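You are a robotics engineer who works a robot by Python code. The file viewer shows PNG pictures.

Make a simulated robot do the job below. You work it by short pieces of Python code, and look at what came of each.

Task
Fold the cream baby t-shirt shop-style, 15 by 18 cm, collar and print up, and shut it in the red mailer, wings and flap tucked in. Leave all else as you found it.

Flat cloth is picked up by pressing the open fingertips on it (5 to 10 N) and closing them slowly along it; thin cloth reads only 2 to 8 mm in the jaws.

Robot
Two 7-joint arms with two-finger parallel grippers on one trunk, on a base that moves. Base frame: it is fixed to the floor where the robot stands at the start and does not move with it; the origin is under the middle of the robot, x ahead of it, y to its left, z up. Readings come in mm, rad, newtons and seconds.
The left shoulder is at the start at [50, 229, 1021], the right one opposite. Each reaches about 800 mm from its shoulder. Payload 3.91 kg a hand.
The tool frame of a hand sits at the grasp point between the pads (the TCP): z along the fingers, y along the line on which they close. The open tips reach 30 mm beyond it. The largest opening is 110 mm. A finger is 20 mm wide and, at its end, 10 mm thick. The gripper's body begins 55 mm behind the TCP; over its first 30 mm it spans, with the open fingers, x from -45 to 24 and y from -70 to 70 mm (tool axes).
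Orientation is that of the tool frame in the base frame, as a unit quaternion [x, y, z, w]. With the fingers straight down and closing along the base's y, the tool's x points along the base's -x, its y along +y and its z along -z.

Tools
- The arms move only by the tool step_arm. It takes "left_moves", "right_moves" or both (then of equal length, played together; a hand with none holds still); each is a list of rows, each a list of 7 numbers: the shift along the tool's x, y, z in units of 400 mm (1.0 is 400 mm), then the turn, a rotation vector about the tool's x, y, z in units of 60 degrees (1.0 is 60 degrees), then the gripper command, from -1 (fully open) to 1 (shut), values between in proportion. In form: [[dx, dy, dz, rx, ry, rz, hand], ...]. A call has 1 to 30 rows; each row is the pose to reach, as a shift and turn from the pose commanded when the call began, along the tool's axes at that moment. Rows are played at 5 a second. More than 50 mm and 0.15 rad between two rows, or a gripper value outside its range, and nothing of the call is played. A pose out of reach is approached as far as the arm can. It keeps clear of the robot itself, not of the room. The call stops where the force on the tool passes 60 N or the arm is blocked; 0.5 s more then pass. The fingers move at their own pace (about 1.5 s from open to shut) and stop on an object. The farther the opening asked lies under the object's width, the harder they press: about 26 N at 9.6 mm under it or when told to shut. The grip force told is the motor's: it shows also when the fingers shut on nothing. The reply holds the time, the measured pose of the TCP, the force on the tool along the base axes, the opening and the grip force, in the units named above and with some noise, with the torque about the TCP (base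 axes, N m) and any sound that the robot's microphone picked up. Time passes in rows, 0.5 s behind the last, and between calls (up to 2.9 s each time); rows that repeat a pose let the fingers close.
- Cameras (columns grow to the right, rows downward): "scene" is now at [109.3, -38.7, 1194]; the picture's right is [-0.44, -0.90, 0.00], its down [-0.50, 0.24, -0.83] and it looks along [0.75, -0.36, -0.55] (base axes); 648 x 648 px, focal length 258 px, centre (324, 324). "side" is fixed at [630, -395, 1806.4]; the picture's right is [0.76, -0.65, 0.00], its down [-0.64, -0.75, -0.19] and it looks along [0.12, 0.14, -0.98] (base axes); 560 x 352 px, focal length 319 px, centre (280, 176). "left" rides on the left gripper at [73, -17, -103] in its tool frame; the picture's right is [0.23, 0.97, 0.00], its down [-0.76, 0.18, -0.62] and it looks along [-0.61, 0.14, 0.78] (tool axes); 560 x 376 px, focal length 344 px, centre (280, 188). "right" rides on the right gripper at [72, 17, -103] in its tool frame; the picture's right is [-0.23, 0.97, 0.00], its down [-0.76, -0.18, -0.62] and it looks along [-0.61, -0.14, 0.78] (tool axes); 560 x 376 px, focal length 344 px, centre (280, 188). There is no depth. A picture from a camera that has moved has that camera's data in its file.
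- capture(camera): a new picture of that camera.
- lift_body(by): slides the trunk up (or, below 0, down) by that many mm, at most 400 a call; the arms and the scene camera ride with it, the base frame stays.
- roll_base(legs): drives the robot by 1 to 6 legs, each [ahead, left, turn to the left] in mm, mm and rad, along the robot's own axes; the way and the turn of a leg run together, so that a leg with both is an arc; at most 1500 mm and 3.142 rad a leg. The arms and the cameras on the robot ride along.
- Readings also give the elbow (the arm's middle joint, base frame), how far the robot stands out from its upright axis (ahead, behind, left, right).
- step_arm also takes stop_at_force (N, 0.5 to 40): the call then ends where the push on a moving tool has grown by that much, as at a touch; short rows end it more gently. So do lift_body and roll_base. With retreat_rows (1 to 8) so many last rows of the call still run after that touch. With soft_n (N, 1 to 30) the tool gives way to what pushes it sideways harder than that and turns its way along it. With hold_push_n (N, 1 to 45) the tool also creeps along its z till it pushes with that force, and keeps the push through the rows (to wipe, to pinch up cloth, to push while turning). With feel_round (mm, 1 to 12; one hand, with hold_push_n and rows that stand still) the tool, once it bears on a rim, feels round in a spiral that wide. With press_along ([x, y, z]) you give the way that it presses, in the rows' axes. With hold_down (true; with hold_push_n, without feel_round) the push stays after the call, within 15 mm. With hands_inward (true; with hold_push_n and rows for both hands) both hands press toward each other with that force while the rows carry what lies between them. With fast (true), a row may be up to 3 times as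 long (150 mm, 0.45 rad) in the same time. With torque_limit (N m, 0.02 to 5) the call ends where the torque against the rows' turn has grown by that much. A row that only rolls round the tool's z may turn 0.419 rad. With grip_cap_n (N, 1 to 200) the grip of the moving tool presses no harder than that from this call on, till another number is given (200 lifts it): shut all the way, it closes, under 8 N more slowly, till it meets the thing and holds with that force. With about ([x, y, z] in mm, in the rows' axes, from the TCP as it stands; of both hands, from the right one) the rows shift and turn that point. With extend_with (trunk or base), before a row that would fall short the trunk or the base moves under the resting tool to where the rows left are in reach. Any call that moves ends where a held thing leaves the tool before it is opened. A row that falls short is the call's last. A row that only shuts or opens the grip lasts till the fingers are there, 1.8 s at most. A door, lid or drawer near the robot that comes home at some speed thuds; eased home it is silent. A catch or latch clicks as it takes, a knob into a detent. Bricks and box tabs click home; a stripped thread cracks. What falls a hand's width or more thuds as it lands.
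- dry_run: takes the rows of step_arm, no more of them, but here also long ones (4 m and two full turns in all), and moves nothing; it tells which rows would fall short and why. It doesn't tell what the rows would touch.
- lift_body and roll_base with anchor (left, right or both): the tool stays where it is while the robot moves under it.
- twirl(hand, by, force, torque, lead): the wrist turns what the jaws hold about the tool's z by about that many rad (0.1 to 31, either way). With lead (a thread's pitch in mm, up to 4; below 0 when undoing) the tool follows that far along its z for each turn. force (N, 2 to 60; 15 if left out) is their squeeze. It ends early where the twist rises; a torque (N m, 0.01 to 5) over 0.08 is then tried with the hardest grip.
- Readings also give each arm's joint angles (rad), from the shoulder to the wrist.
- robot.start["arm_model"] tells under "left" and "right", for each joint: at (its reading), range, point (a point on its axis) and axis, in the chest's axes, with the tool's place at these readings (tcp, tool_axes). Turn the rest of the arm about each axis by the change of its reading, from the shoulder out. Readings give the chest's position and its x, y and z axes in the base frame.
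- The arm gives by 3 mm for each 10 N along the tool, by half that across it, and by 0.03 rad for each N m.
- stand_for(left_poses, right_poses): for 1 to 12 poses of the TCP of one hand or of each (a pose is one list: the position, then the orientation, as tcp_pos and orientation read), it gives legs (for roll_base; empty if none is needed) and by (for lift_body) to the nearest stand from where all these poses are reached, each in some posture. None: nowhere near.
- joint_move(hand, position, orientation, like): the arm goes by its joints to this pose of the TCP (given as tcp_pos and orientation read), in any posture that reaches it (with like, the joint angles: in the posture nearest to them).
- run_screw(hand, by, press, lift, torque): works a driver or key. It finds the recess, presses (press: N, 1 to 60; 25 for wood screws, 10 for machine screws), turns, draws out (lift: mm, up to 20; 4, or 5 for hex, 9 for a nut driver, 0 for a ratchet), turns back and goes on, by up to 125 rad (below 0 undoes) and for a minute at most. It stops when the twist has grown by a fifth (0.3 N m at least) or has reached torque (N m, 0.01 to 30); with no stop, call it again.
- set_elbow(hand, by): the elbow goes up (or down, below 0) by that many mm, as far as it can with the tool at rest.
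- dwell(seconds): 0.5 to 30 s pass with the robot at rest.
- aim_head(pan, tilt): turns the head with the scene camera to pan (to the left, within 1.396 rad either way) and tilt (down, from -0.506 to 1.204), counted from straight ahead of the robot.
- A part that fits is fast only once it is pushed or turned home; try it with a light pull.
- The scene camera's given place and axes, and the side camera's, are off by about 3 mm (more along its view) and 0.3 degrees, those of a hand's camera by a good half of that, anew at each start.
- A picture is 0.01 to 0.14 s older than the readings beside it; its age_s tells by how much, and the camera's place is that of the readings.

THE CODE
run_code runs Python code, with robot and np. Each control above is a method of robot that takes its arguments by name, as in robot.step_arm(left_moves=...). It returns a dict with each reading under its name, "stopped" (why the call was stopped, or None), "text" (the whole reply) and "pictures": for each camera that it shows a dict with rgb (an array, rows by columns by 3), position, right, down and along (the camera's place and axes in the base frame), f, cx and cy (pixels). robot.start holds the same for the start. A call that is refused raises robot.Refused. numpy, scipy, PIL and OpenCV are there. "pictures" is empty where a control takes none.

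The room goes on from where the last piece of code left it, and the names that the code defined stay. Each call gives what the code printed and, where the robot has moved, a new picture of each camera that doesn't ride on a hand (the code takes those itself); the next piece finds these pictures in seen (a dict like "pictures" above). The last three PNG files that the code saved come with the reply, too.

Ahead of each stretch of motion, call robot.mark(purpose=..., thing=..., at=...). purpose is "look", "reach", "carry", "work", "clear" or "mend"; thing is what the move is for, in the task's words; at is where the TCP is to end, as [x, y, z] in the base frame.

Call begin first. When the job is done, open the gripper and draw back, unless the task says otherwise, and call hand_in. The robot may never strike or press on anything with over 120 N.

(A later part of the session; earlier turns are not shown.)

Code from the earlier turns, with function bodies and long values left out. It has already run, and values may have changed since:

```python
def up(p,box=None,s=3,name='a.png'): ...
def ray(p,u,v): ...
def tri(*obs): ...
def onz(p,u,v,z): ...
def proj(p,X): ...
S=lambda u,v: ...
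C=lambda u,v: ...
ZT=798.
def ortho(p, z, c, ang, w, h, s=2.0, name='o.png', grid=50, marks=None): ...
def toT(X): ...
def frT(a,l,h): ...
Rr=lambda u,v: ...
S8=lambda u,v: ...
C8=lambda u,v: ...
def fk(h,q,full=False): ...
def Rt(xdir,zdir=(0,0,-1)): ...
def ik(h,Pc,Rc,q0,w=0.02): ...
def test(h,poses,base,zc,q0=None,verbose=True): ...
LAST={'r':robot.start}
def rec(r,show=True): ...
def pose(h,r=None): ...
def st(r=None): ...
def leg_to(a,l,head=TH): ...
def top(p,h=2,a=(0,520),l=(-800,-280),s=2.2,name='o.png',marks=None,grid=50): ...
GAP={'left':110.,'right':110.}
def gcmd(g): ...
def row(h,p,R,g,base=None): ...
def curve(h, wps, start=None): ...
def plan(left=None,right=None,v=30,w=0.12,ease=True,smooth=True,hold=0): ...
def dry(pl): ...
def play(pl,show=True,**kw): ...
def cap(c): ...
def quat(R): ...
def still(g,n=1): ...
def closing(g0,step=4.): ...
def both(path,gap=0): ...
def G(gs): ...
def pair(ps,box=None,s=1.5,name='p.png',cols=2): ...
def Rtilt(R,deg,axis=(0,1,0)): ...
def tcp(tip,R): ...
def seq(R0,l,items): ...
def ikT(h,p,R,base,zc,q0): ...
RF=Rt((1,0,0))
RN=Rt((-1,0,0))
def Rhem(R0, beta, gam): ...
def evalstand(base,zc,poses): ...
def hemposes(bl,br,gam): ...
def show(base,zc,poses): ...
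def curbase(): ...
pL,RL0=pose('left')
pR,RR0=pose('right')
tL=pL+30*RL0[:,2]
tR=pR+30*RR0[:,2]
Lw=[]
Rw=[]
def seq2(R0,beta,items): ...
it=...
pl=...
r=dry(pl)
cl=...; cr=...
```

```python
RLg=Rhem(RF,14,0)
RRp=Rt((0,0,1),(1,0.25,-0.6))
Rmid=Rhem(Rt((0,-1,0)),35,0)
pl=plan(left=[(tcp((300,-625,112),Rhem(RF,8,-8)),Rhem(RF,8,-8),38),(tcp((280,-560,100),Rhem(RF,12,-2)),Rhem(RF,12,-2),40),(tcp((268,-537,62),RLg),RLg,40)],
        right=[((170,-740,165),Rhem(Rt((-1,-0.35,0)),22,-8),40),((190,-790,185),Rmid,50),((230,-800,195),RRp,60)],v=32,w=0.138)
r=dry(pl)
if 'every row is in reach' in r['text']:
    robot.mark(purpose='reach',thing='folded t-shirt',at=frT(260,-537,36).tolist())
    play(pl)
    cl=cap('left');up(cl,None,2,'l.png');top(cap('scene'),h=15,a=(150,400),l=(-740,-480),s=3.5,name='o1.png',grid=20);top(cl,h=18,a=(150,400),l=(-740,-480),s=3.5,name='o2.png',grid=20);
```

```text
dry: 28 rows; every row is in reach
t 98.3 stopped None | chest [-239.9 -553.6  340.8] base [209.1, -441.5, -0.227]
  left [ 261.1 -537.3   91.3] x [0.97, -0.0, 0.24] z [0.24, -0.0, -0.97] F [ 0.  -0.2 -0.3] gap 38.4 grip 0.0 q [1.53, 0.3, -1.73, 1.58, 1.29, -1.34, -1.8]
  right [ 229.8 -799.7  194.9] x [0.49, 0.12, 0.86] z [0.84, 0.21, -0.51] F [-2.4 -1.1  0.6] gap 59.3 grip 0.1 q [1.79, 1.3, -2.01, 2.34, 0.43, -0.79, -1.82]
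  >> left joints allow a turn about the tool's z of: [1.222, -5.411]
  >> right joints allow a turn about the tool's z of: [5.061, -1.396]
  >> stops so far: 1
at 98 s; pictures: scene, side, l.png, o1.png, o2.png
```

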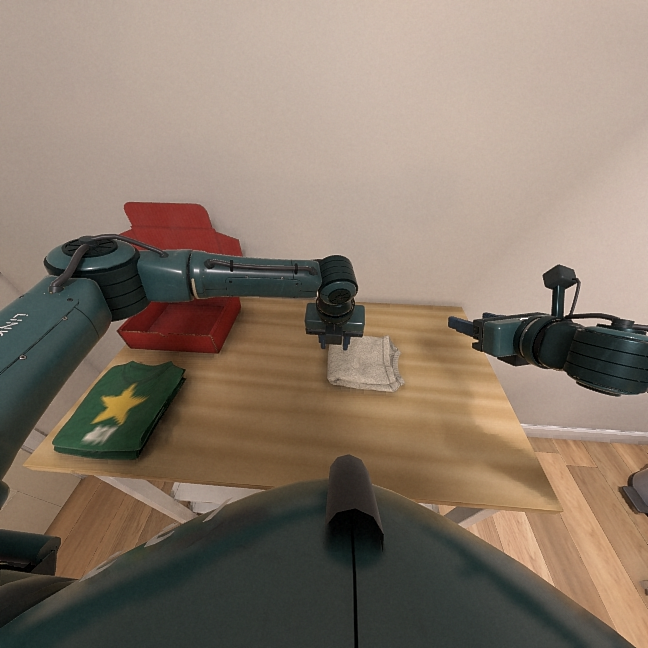

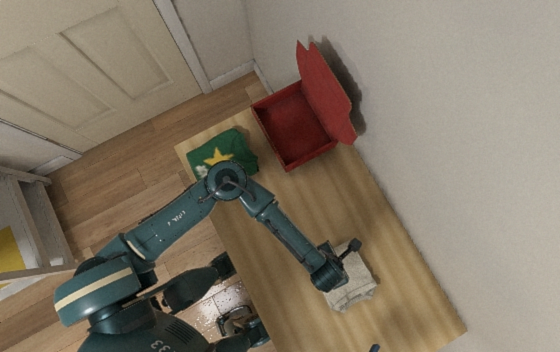

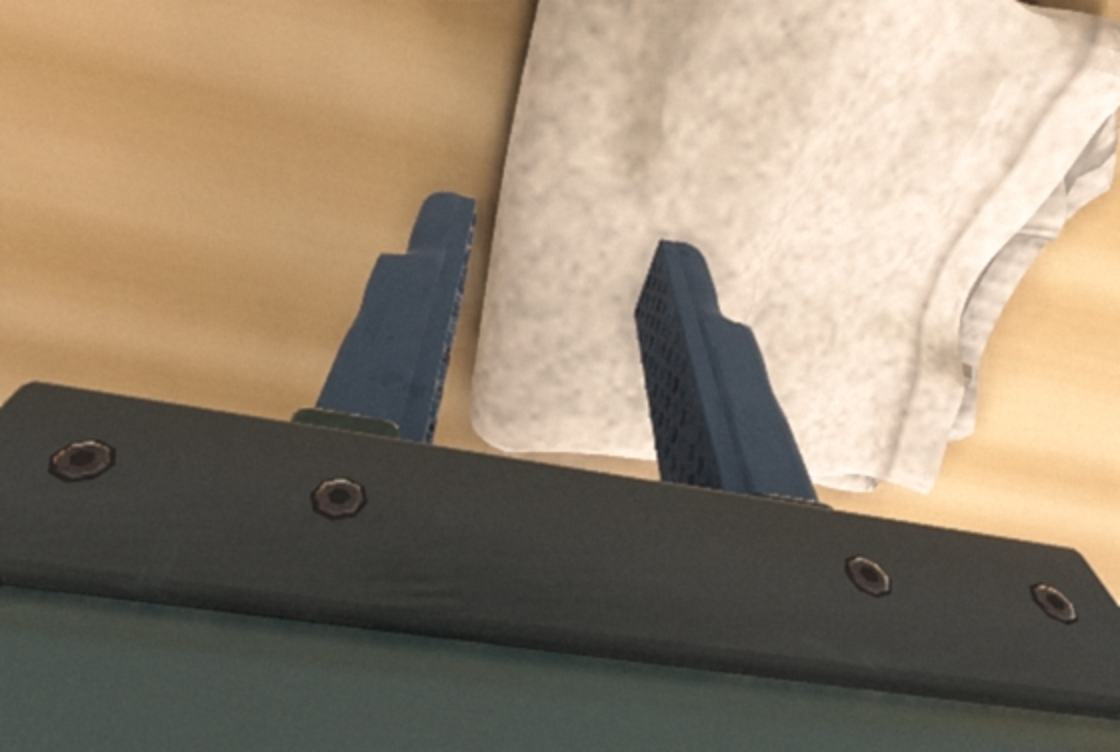

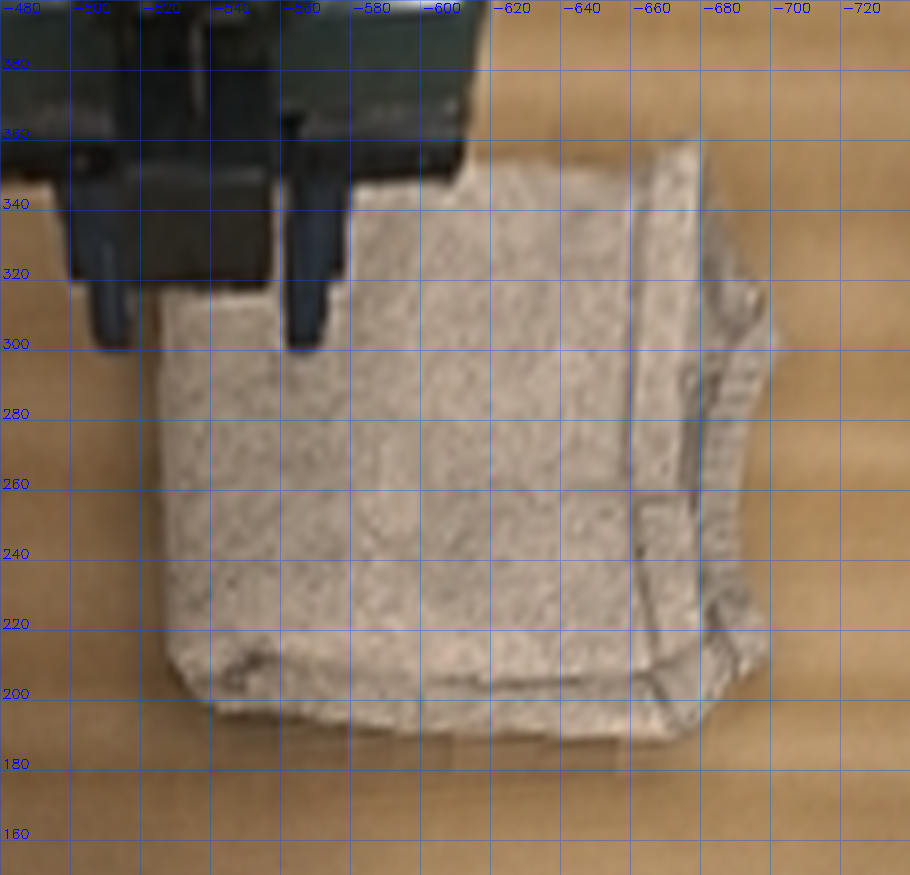

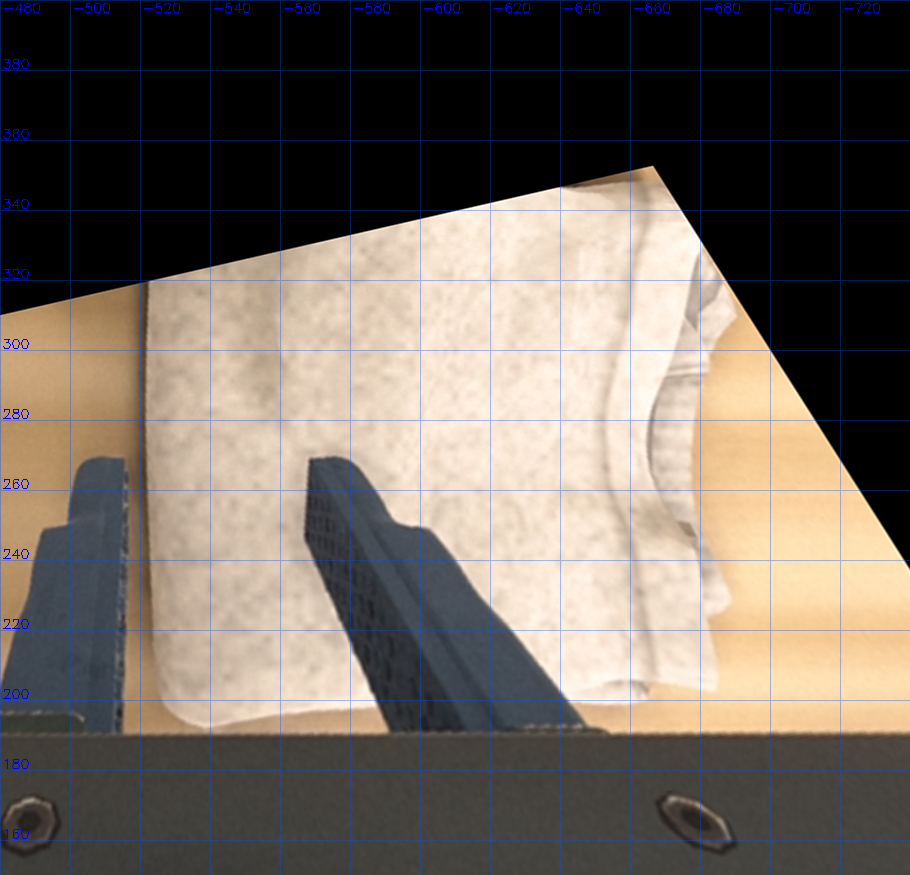

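```python
RLg=Rhem(RF,14,-2)
robot.mark(purpose='reach',thing='folded t-shirt',at=frT(266,-534,37).tolist())
play(plan(left=[(tcp((270,-535,21),RLg),RLg,38.4)],v=12),show=False)
rec(robot.step_arm(left_moves=still(38.4,8),hold_push_n=8))
c0=cap('left')
rec(robot.step_arm(left_moves=G([33,28,23,18,0]),hold_push_n=8));GAP['left']=0.
cl=cap('left');pair([c0,cl],(100,0,480,250),1.9);up(cap('scene'),(300,300,430,410),8,'c.png')
```

```text
t 101.6 stopped None | chest [-240.7 -553.3  341. ] base [209.1, -441.5, -0.227]
  left [ 267.  -534.9   37.7] x [0.97, 0.01, 0.24] z [0.24, -0.03, -0.97] F [-2.   1.   7.4] gap 38.0 grip 0.0 q [1.43, 0.3, -1.76, 1.52, 1.21, -1.23, -1.8]
  right [ 229.  -799.4  195.3] x [0.49, 0.12, 0.86] z [0.84, 0.2, -0.51] F [-2.5 -1.1  0.4] gap 59.3 grip 0.0 q [1.79, 1.3, -2.01, 2.34, 0.43, -0.79, -1.82]
  >> left joints allow a turn about the tool's z of: [1.222, -5.76]
  >> stops so far: 1
t 104.2 stopped None | chest [-240.6 -553.5  341. ] base [209.1, -441.5, -0.227]
  left [ 267.5 -535.8   37.8] x [0.97, 0.01, 0.25] z [0.25, -0.04, -0.97] F [ 1.2 -1.8  8.2] gap 4.2 grip 26.1 q [1.43, 0.3, -1.76, 1.52, 1.19, -1.23, -1.8]
  right [ 229.  -799.7  195.3] x [0.49, 0.12, 0.86] z [0.84, 0.2, -0.51] F [-2.4 -1.   0.5] gap 59.3 grip 0.1 q [1.79, 1.3, -2.01, 2.34, 0.43, -0.79, -1.82]
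  >> left joints allow a turn about the tool's z of: [1.222, -5.76]
  >> stops so far: 1
at 104 s; pictures: scene, side, p.png, c.png
```

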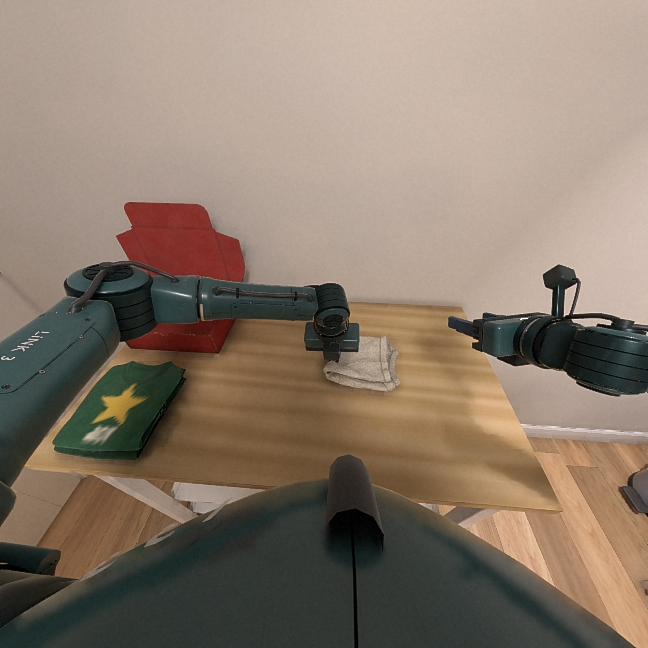

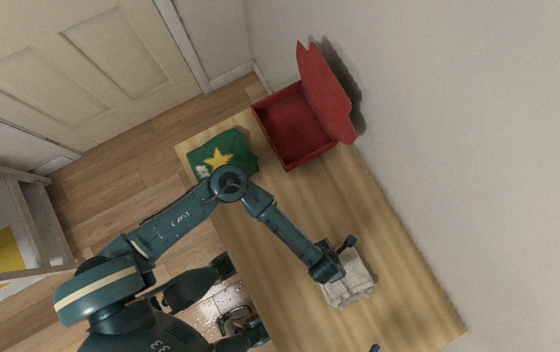

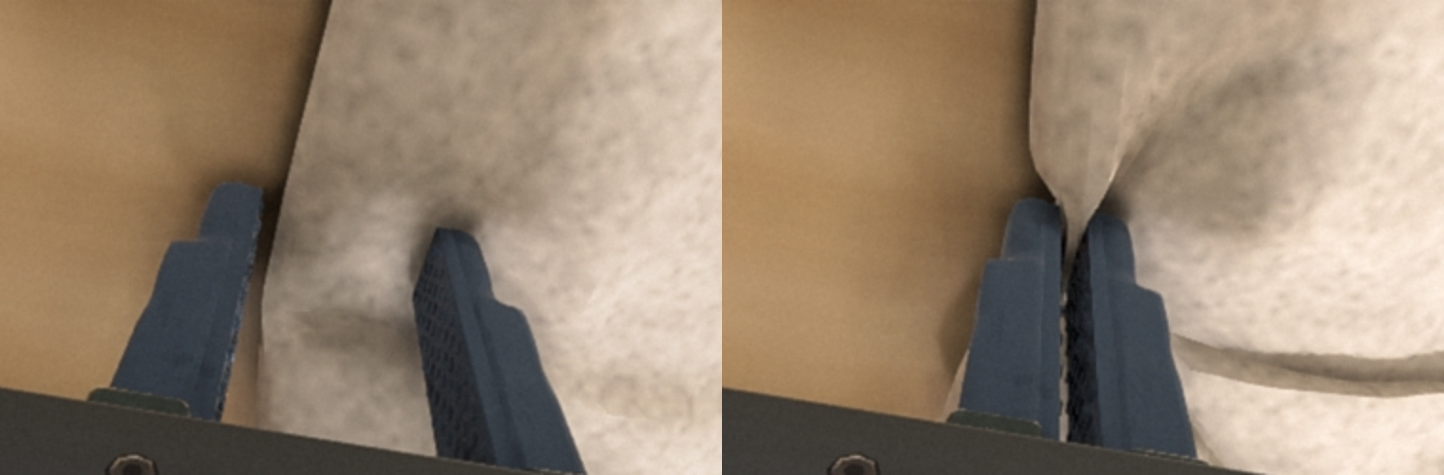

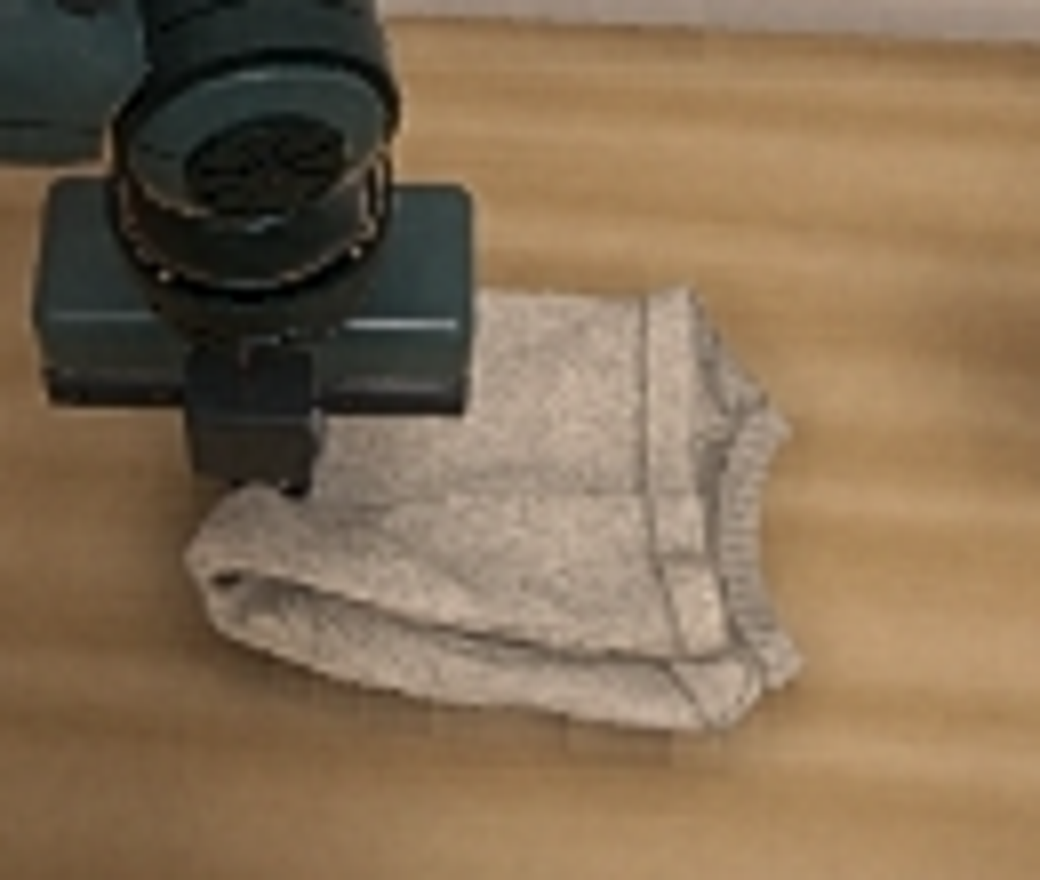

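```python
RLg0=Rhem(RF,14,0)
robot.mark(purpose='carry',thing='folded t-shirt',at=frT(368,-198,52).tolist())
pl=plan(left=[(tcp((275,-545,70),RLg),RLg,0),(tcp((282,-545,160),RLg0),RLg0,0),(tcp((325,-500,250),RLg0),RLg0,0)],v=20);dry(pl)
play(pl)
cl=cap('left');up(cl,None,2,'l.png');up(cap('scene'),(220,180,420,400),5,'c.png')
CRL,CRR,AL=-30.,-237.,461.
def wingpose(side,e,g,Po=-8,Pa=459,h=180,el=0):
    o=np.array([0,1. if side=='left' else -1.,0]);c=CRL if side=='left' else CRR
    er=np.radians(e);z=np.array([np.cos(er),0,0])-np.sin(er)*o;u=np.cos(er)*o+np.array([np.sin(er),0,0])
    tip=np.array([Pa,c,h])+Po*o+u*g/2
    z=z*np.cos(np.radians(el))+np.array([0,0,-np.sin(np.radians(el))])
    R=Rt(np.cross(u,z) if np.cross(u,z)[2]>0 else -np.cross(u,z),z)
    return tcp(tip,R),R
def flappose(side,e,g,l,Ph=232,Pa=459):
    er=np.radians(e);z=np.array([np.cos(er),0,-np.sin(er)]);u=np.array([np.sin(er),0,np.cos(er)])
    R=Rt((0,1 if side=='left' else -1,0),z);return tcp(np.array([Pa,l,Ph])+u*g/2,R),R
def ev(base,zc):
    Rg=Rhem(RF,14,8);res=[]
    for h,L,q7 in (('left',[(tcp((374,-50,180),RLg0),RLg0),(tcp((374,-198,22),Rg),Rg)],-2),('left',[wingpose('left',48,54),wingpose('left',0,10)],-1.6),('right',[wingpose('right',48,54),wingpose('right',0,10)],-1.6),('left',[flappose('left',48,54,-110),flappose('left',-25,10,-110)],-0.5)):
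        q=np.array([1.4,0.4,-1.7,1.0,0.8,-0.8,q7])
        for p,R in L:
            q,e,er,mg=ikT(h,p,R,base,zc,q);res.append('%.0f/%.2f/el%.2f/h%.0f'%(e,mg,q[3],fk(h,q,True)[2][3][2]+zc-ZT))
    print(base,zc,res)
for base in [(-282,-270,0),(-282,-230,0),(-282,-190,0)]:
    for zc in (1140,1080): ev(base,zc)
```

```text
dry: 16 rows; every row is in reach
t 107.8 stopped None | chest [-239.7 -553.6  339.1] base [209.1, -441.5, -0.227]
  left [ 320.1 -499.6  274.3] x [0.97, -0.0, 0.23] z [0.23, 0.01, -0.97] F [-0.1 -0.2 -0.6] gap 4.2 grip 25.6 q [1.79, 0.31, -1.51, 1.31, 1.54, -1.63, -2.13]
  right [ 229.5 -799.6  195.3] x [0.49, 0.12, 0.86] z [0.84, 0.2, -0.51] F [-2.1 -1.3  0.1] gap 59.3 grip 0.1 q [1.8, 1.3, -2.01, 2.34, 0.44, -0.79, -1.82]
  >> left joints allow a turn about the tool's z of: [0.873, -5.061]
  >> stops so far: 1
(-282, -270, 0) 1140 ['0/0.39/el0.99/h377', '0/0.38/el0.61/h289', '2/0.11/el0.14/h260', '0/0.90/el1.37/h150', '0/0.54/el0.62/h236', '0/0.34/el0.92/h201', '0/0.69/el0.85/h363', '0/0.84/el1.16/h221']
(-282, -270, 0) 1080 ['0/0.35/el0.92/h349', '0/0.43/el0.71/h265', '0/0.45/el0.48/h228', '0/1.06/el1.46/h170', '0/0.62/el0.78/h210', '0/0.40/el1.03/h188', '0/0.64/el0.74/h337', '0/0.89/el1.28/h189']
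(-282, -230, 0) 1140 ['0/0.45/el0.98/h378', '0/0.20/el0.36/h286', '0/0.40/el0.44/h257', '0/0.88/el1.36/h161', '0/0.64/el0.68/h236', '0/0.44/el1.06/h181', '0/0.59/el0.79/h366', '0/0.74/el1.11/h223']
(-282, -230, 0) 1080 ['0/0.41/el0.91/h351', '0/0.27/el0.53/h260', '0/0.61/el0.65/h226', '0/1.01/el1.45/h170', '0/0.72/el0.82/h211', '0/0.52/el1.16/h182', '0/0.54/el0.67/h340', '0/0.80/el1.24/h187']
(-282, -190, 0) 1140 ['0/0.50/el0.94/h379', '7/0.03/el0.14/h287', '0/0.55/el0.58/h252', '0/0.79/el1.34/h157', '0/0.66/el0.70/h238', '0/0.52/el1.17/h160', '0/0.48/el0.69/h370', '0/0.64/el1.04/h222']
(-282, -190, 0) 1080 ['0/0.46/el0.86/h352', '2/0.03/el0.15/h257', '0/0.71/el0.75/h223', '0/0.90/el1.43/h160', '0/0.80/el0.84/h214', '0/0.62/el1.26/h166', '0/0.42/el0.55/h344', '0/0.69/el1.17/h188']
at 108 s; pictures: scene, side, l.png, c.png
```

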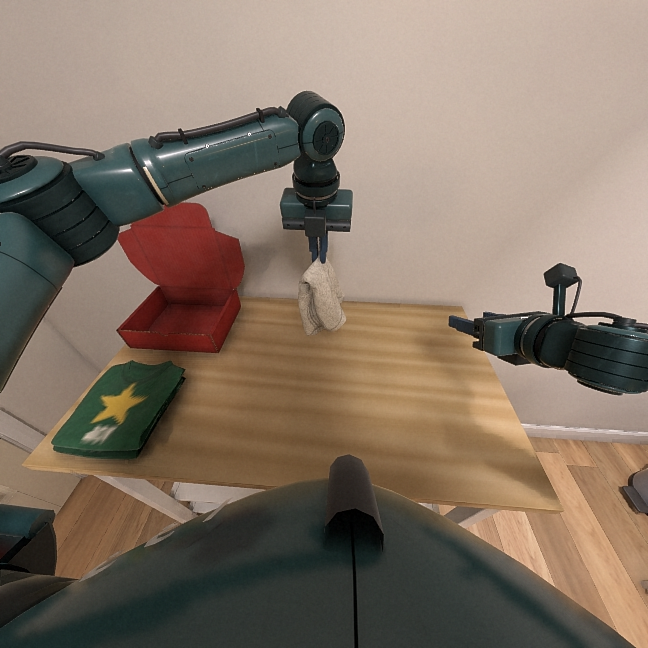

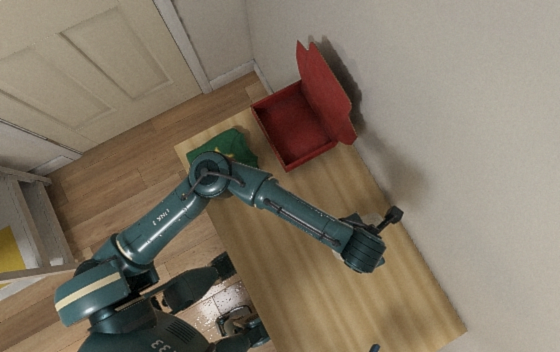

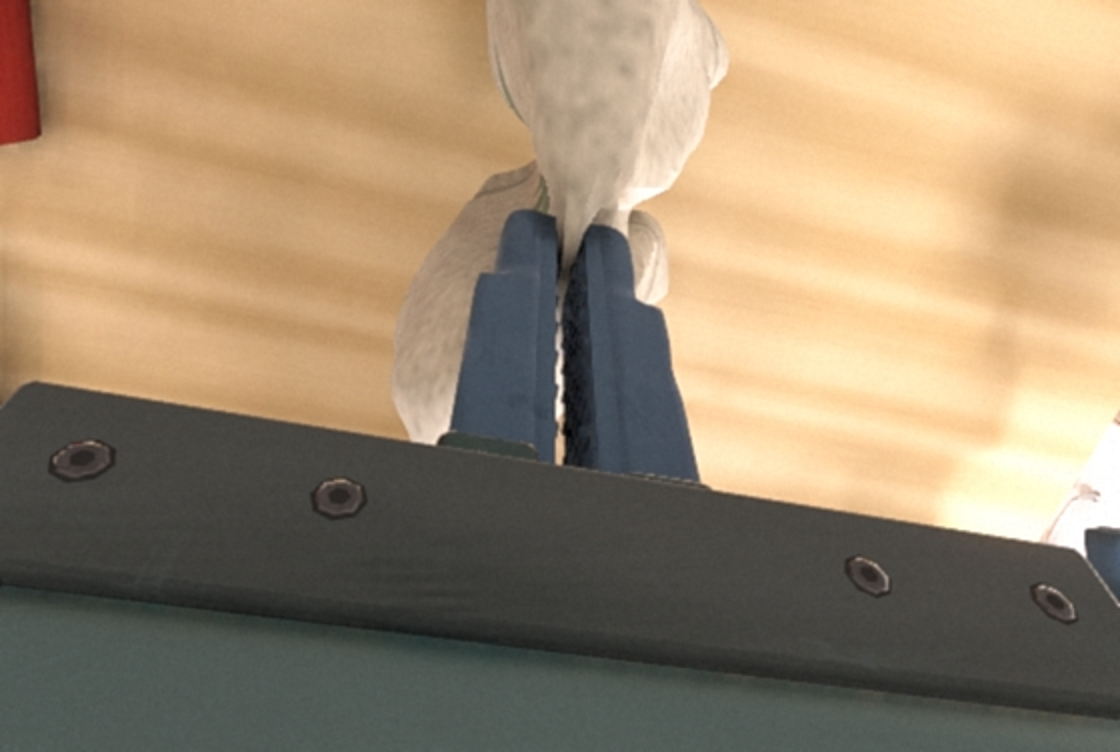

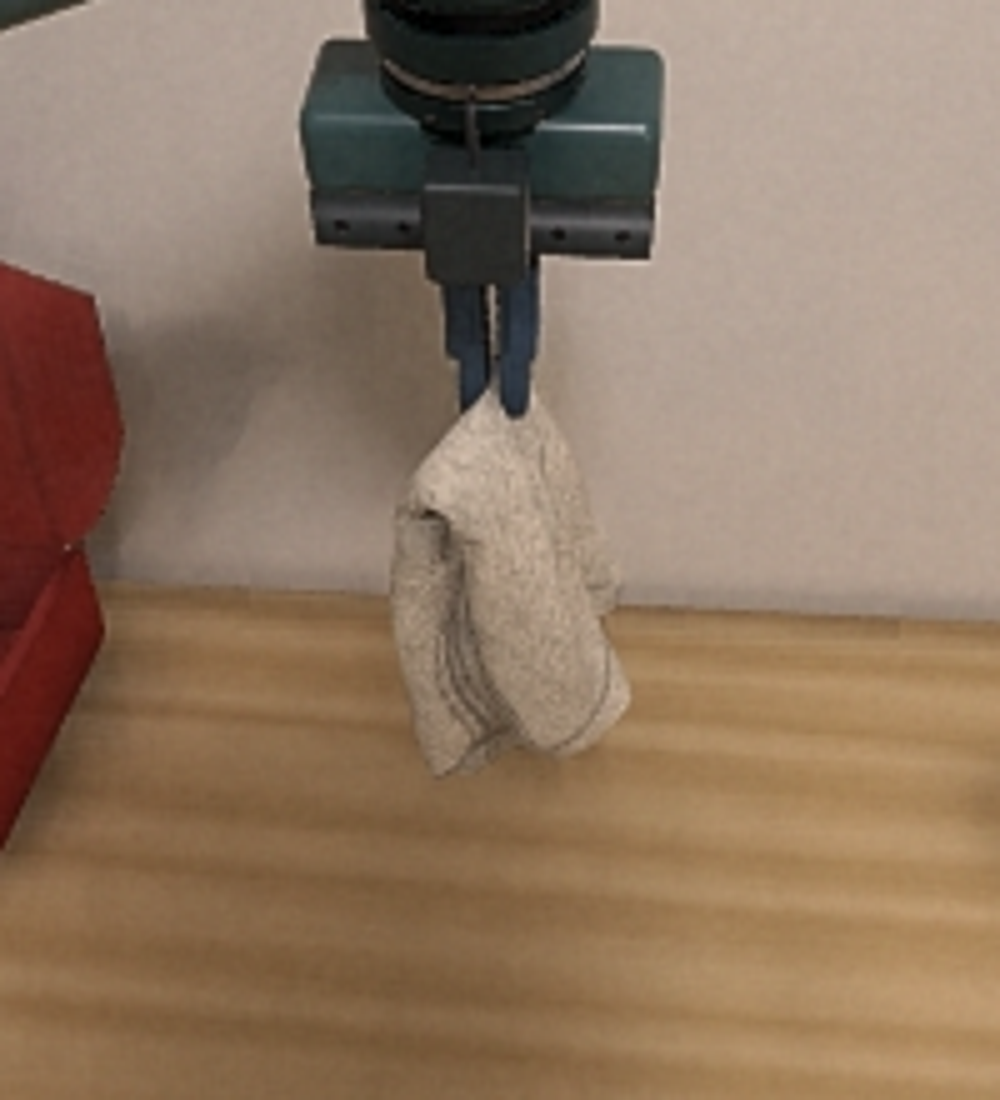

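```python
x,y,th=LAST['r']['robot x, y, heading'];print(toT([x,y,0]))
lg=leg_to(-285,-430)
robot.mark(purpose='carry',thing='folded t-shirt',at=frT(365,-193,52).tolist())
rec(robot.roll_base(legs=[lg,[0,185,0]]))
cl=cap('left');up(cl,None,2,'l.png');up(cap('scene'),(220,130,480,400),4,'c.png')
print(toT([*LAST['r']['robot x, y, heading'][:2],0]),LAST['r']['stands out'])
```

```text
[-236.4 -553.3 -798. ]
t 112.5 stopped None | chest [-291.  -244.1  339.1] base [220.4, -128.6, -0.205]
  left [ 267.2 -178.5  274.2] x [0.97, 0.02, 0.23] z [0.23, 0.01, -0.97] F [ 0.1  0.1 -0.6] gap 4.2 grip 25.8 q [1.79, 0.31, -1.51, 1.31, 1.54, -1.63, -2.12]
  right [ 184.  -479.7  195.3] x [0.49, 0.13, 0.86] z [0.83, 0.22, -0.51] F [-1.9 -1.  -0.1] gap 59.3 grip 0.0 q [1.8, 1.3, -2.01, 2.34, 0.44, -0.79, -1.82]
  >> stops so far: 1
[-290.5 -244.9 -798. ] [630.0, 300.0, 360.0, 590.0]
at 113 s; pictures: scene, side, l.png, c.png
```

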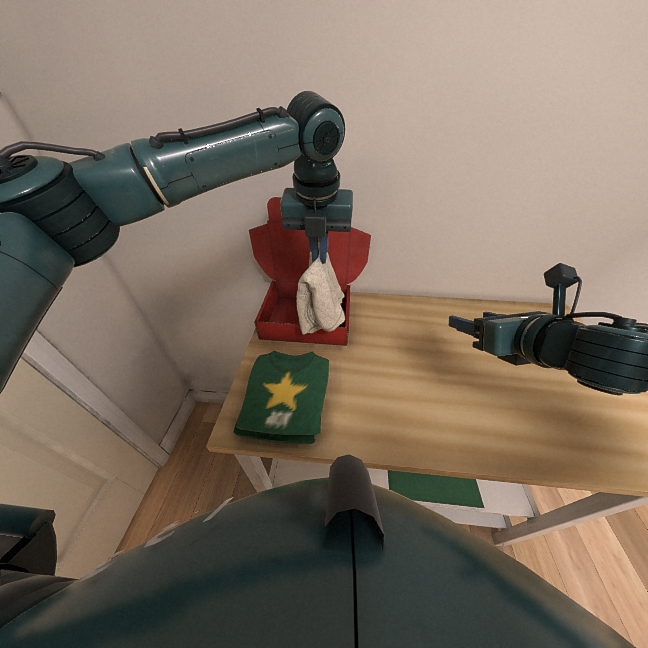

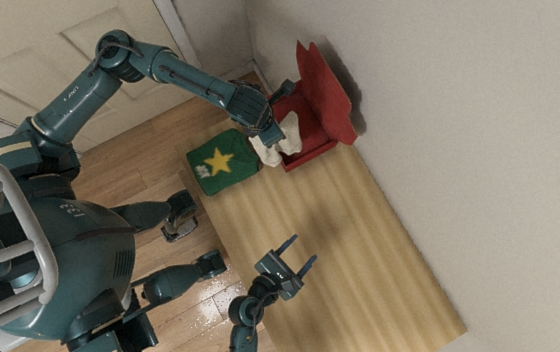

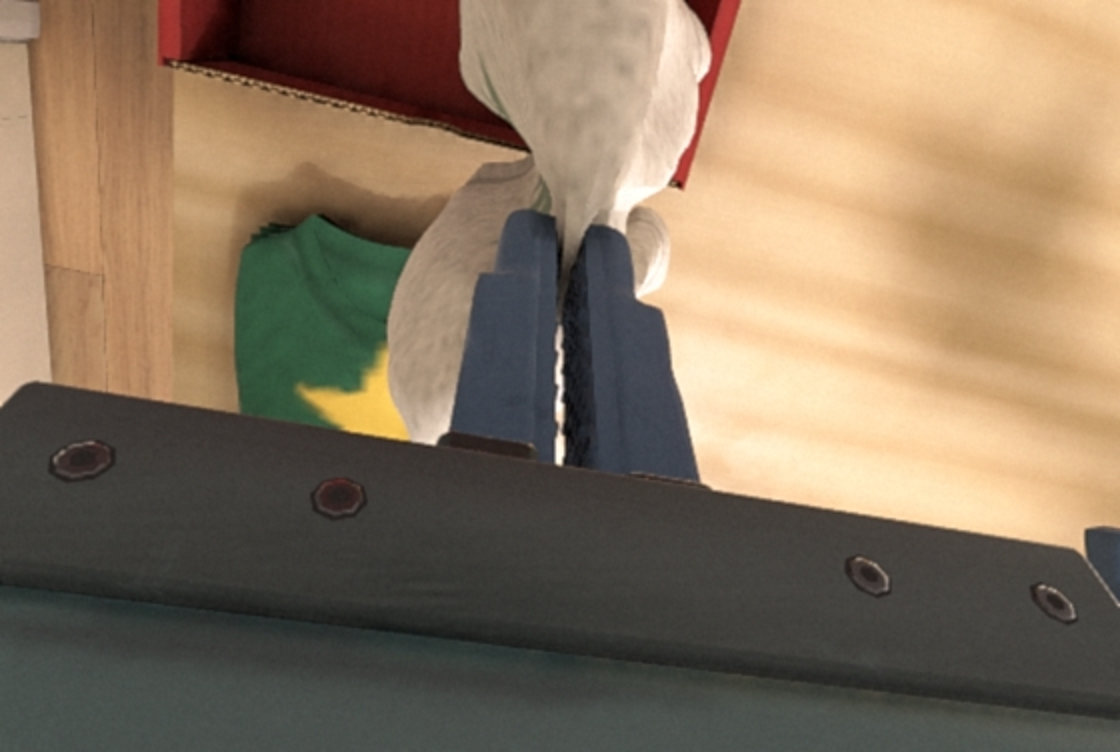

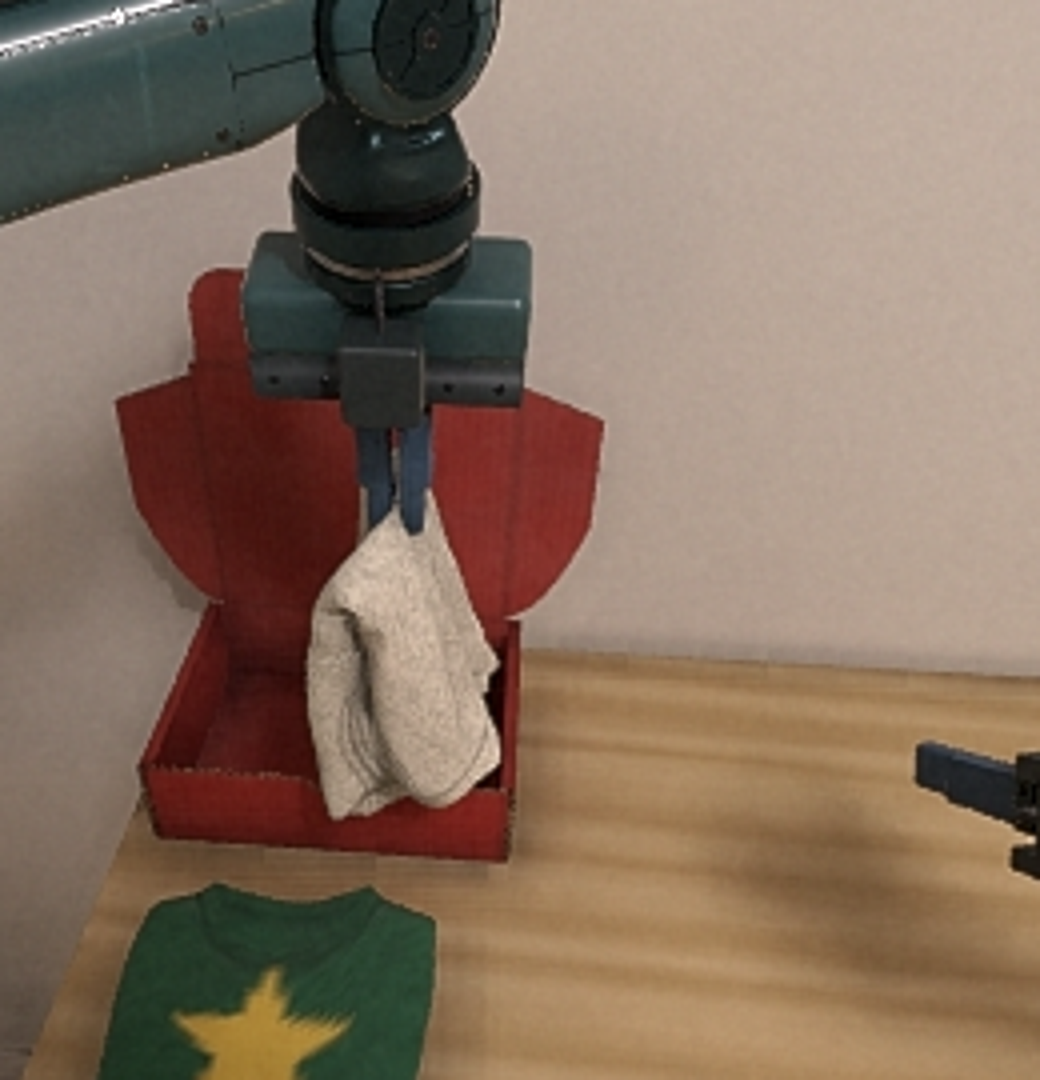

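```python
top(seen['side'],h=150,a=(130,480),l=(-320,30),s=3,name='o1.png')
top(cl,h=65,a=(130,400),l=(-300,30),s=3,name='o2.png',grid=20)
for hh in (63,66): print('L cam FL out',toT(onz(cl,162/2,65/2,ZT+hh)),'FR out',toT(onz(cl,682/2,190/2,ZT+hh)))
print(toT(tri((cl,162/2,65/2),(seen['scene'],220+139/4,130+767/4))[0]),toT(tri((cl,682/2,190/2),(seen['scene'],220+514/4,130+790/4))[0]))
cr=cap('right');up(cr,None,2,'r.png')
```

```text
L cam FL out [270.1 -12.2  63. ] FR out [ 272.5 -246.1   63. ]
L cam FL out [270.5 -13.6  66. ] FR out [ 272.8 -245.3   66. ]
[271.  -17.   68.9] [ 273.4 -247.3   67.5]
at 115 s; pictures: o1.png, o2.png, r.png
```

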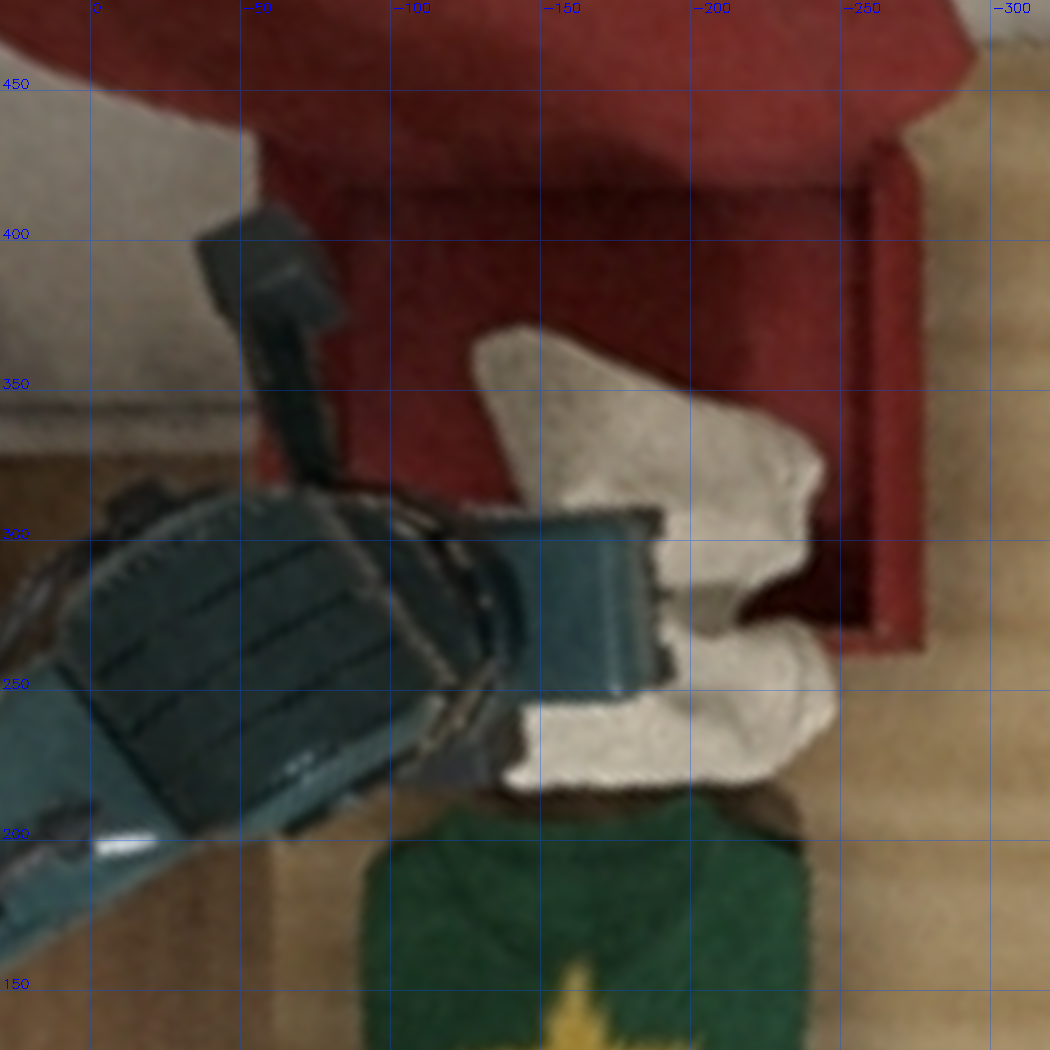

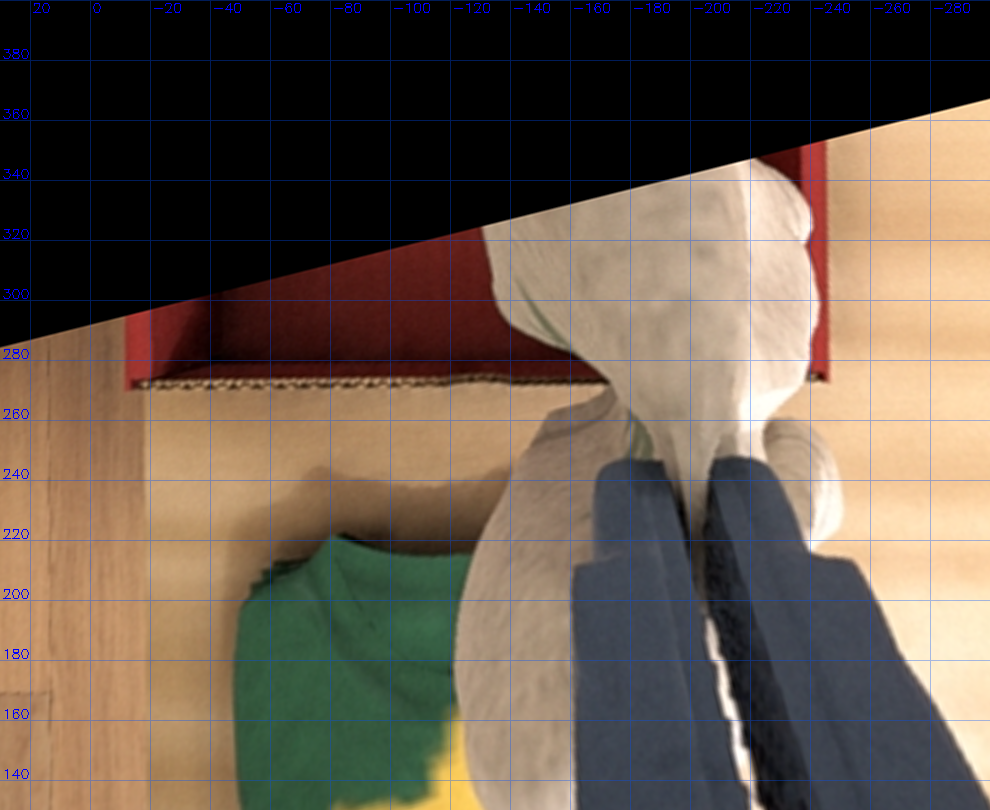

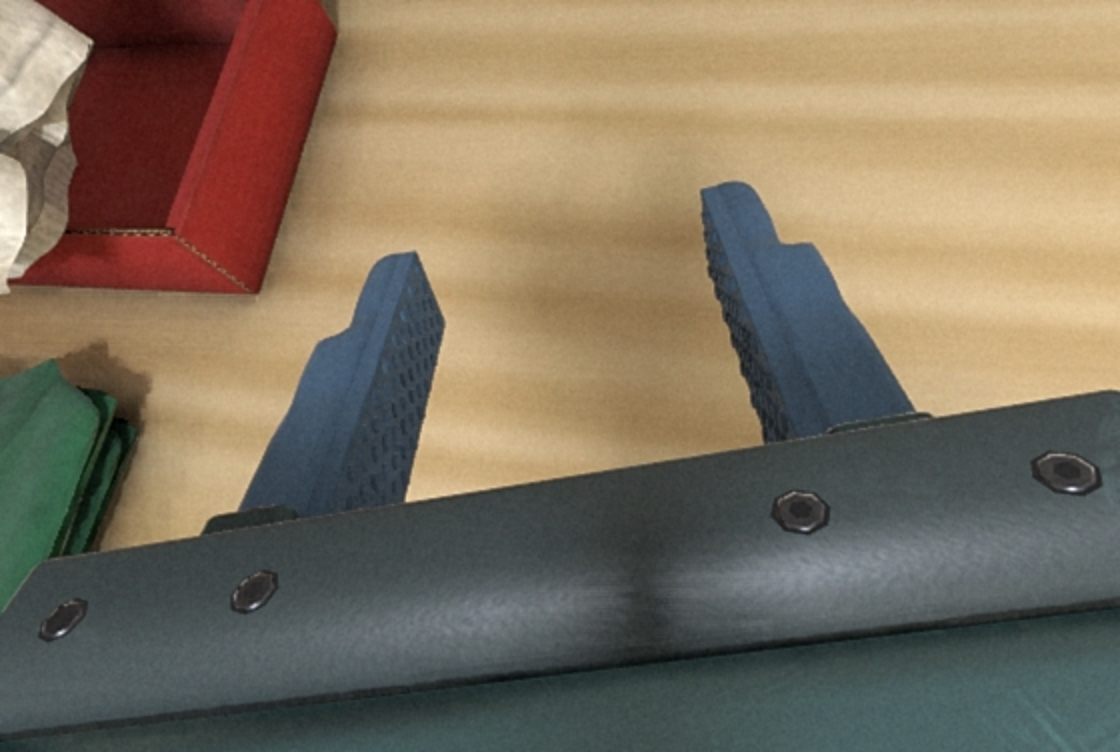

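```python
robot.mark(purpose='carry',thing='folded t-shirt',at=frT(357,-190,53).tolist())
pl=plan(left=[(tcp((335,-80,246),RLg0),RLg0,0),(tcp((358,20,240),RLg0),RLg0,0),(tcp((360,48,218),RLg0),RLg0,0)],v=22);dry(pl)
play(pl,show=False)
rec(robot.lift_body(by=-50))
cl=cap('left');up(cl,None,2,'l.png');up(cap('scene'),(150,150,410,400),4,'c.png')
```

```text
dry: 15 rows; every row is in reach
t 119.3 stopped None | chest [-291.  -244.1  290. ] base [220.4, -128.3, -0.205]
  left [352.1  48.  197.5] x [0.97, -0.0, 0.24] z [0.24, 0.0, -0.97] F [ 0.3 -0.  -0.7] gap 4.2 grip 25.4 q [1.71, 0.58, -1.52, 0.97, 1.5, -1.52, -2.76]
  right [ 183.7 -479.5  145.7] x [0.49, 0.13, 0.86] z [0.83, 0.22, -0.51] F [-2.4 -1.1 -0.1] gap 59.3 grip 0.1 q [1.79, 1.3, -2.01, 2.34, 0.44, -0.8, -1.82]
  >> stops so far: 1
at 120 s; pictures: scene, side, l.png, c.png
```

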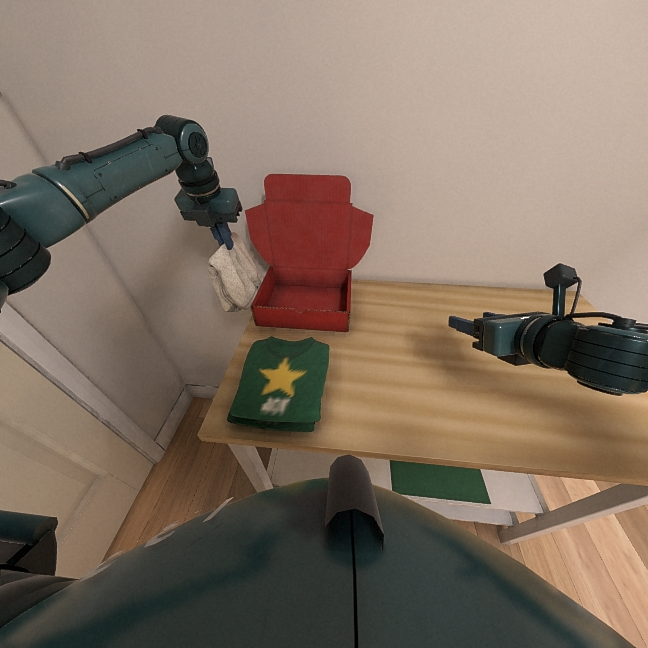

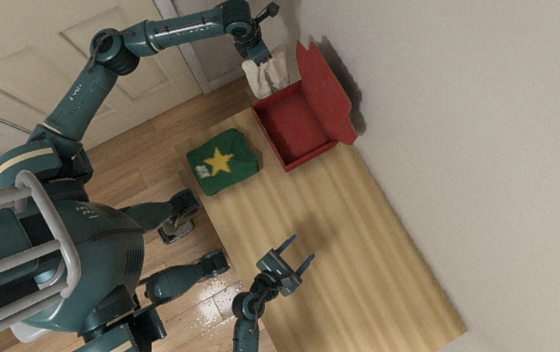

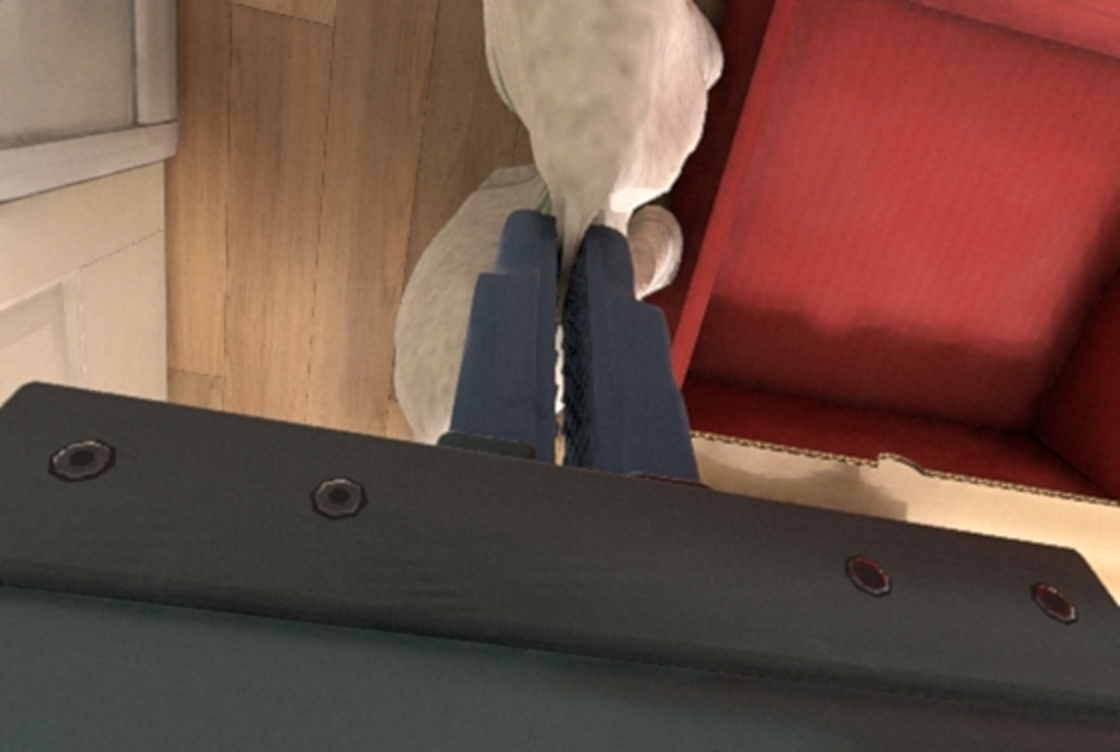

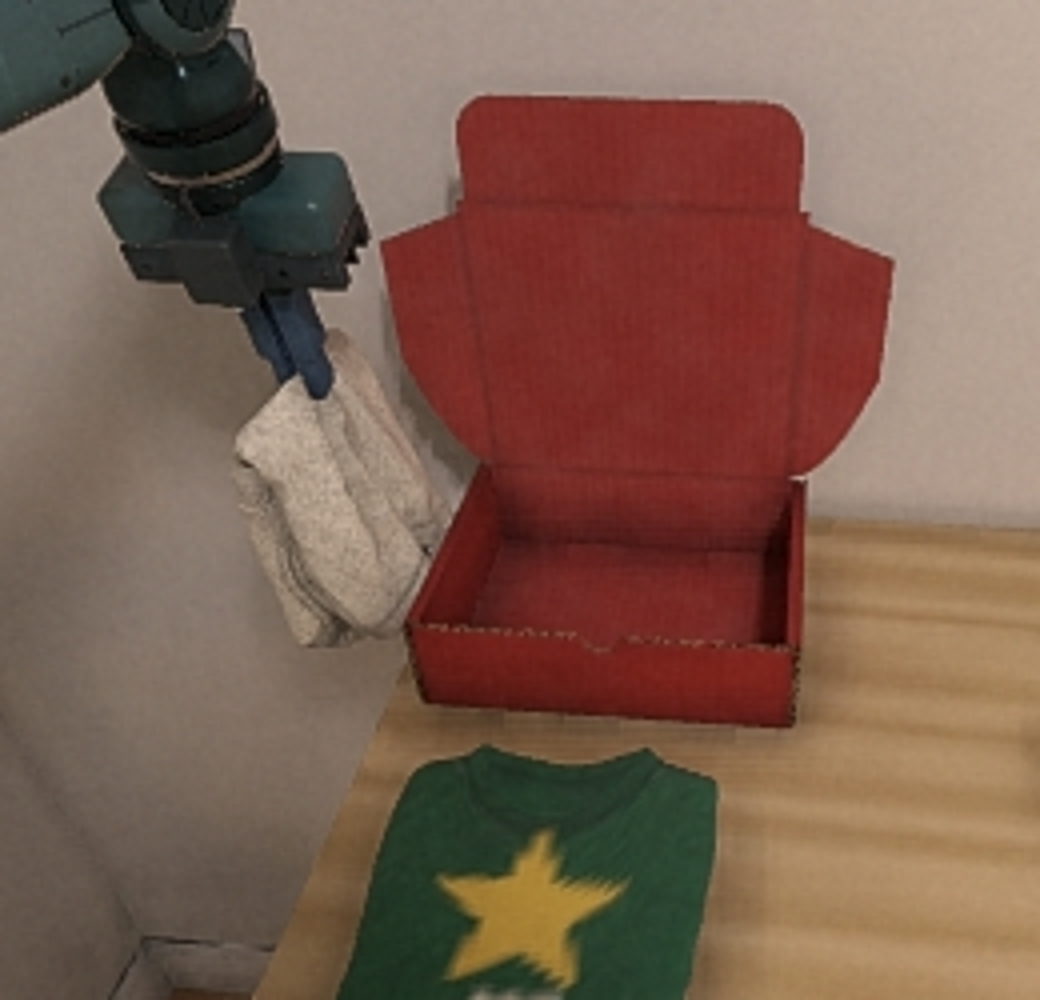

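```python
PB=dict(seen);PBl=cl
Rg4=Rhem(RF,14,6)
pl=plan(left=[(tcp((362,-10,158),RLg0),RLg0,0),(tcp((364,-65,120),Rhem(RF,14,3)),Rhem(RF,14,3),0),(tcp((364,-112,92),Rg4),Rg4,0)],v=15);dry(pl)
play(pl)
cl=cap('left');up(cl,None,2,'l.png');up(cap('scene'),(200,200,380,350),6,'c.png');top(cap('side'),h=60,a=(230,520),l=(-300,60),s=3,name='o1.png');
```

```text
dry: 15 rows; every row is in reach
t 124.3 stopped None | chest [-290.9 -244.3  288.9] base [220.4, -128.3, -0.205]
  left [ 357.2 -115.6  120.7] x [0.97, -0.02, 0.25] z [0.25, 0.1, -0.96] F [ 0.1  0.2 -0.3] gap 4.2 grip 26.0 q [1.61, 0.23, -1.6, 0.91, 1.38, -1.45, -2.46]
  right [ 183.9 -479.5  145.1] x [0.49, 0.13, 0.86] z [0.83, 0.22, -0.51] F [-2.4 -1.   0. ] gap 59.3 grip 0.1 q [1.79, 1.3, -2.01, 2.34, 0.44, -0.8, -1.82]
  >> left joints allow a turn about the tool's z of: [0.524, -5.585]
  >> stops so far: 1
at 125 s; pictures: scene, side, l.png, c.png, o1.png
```

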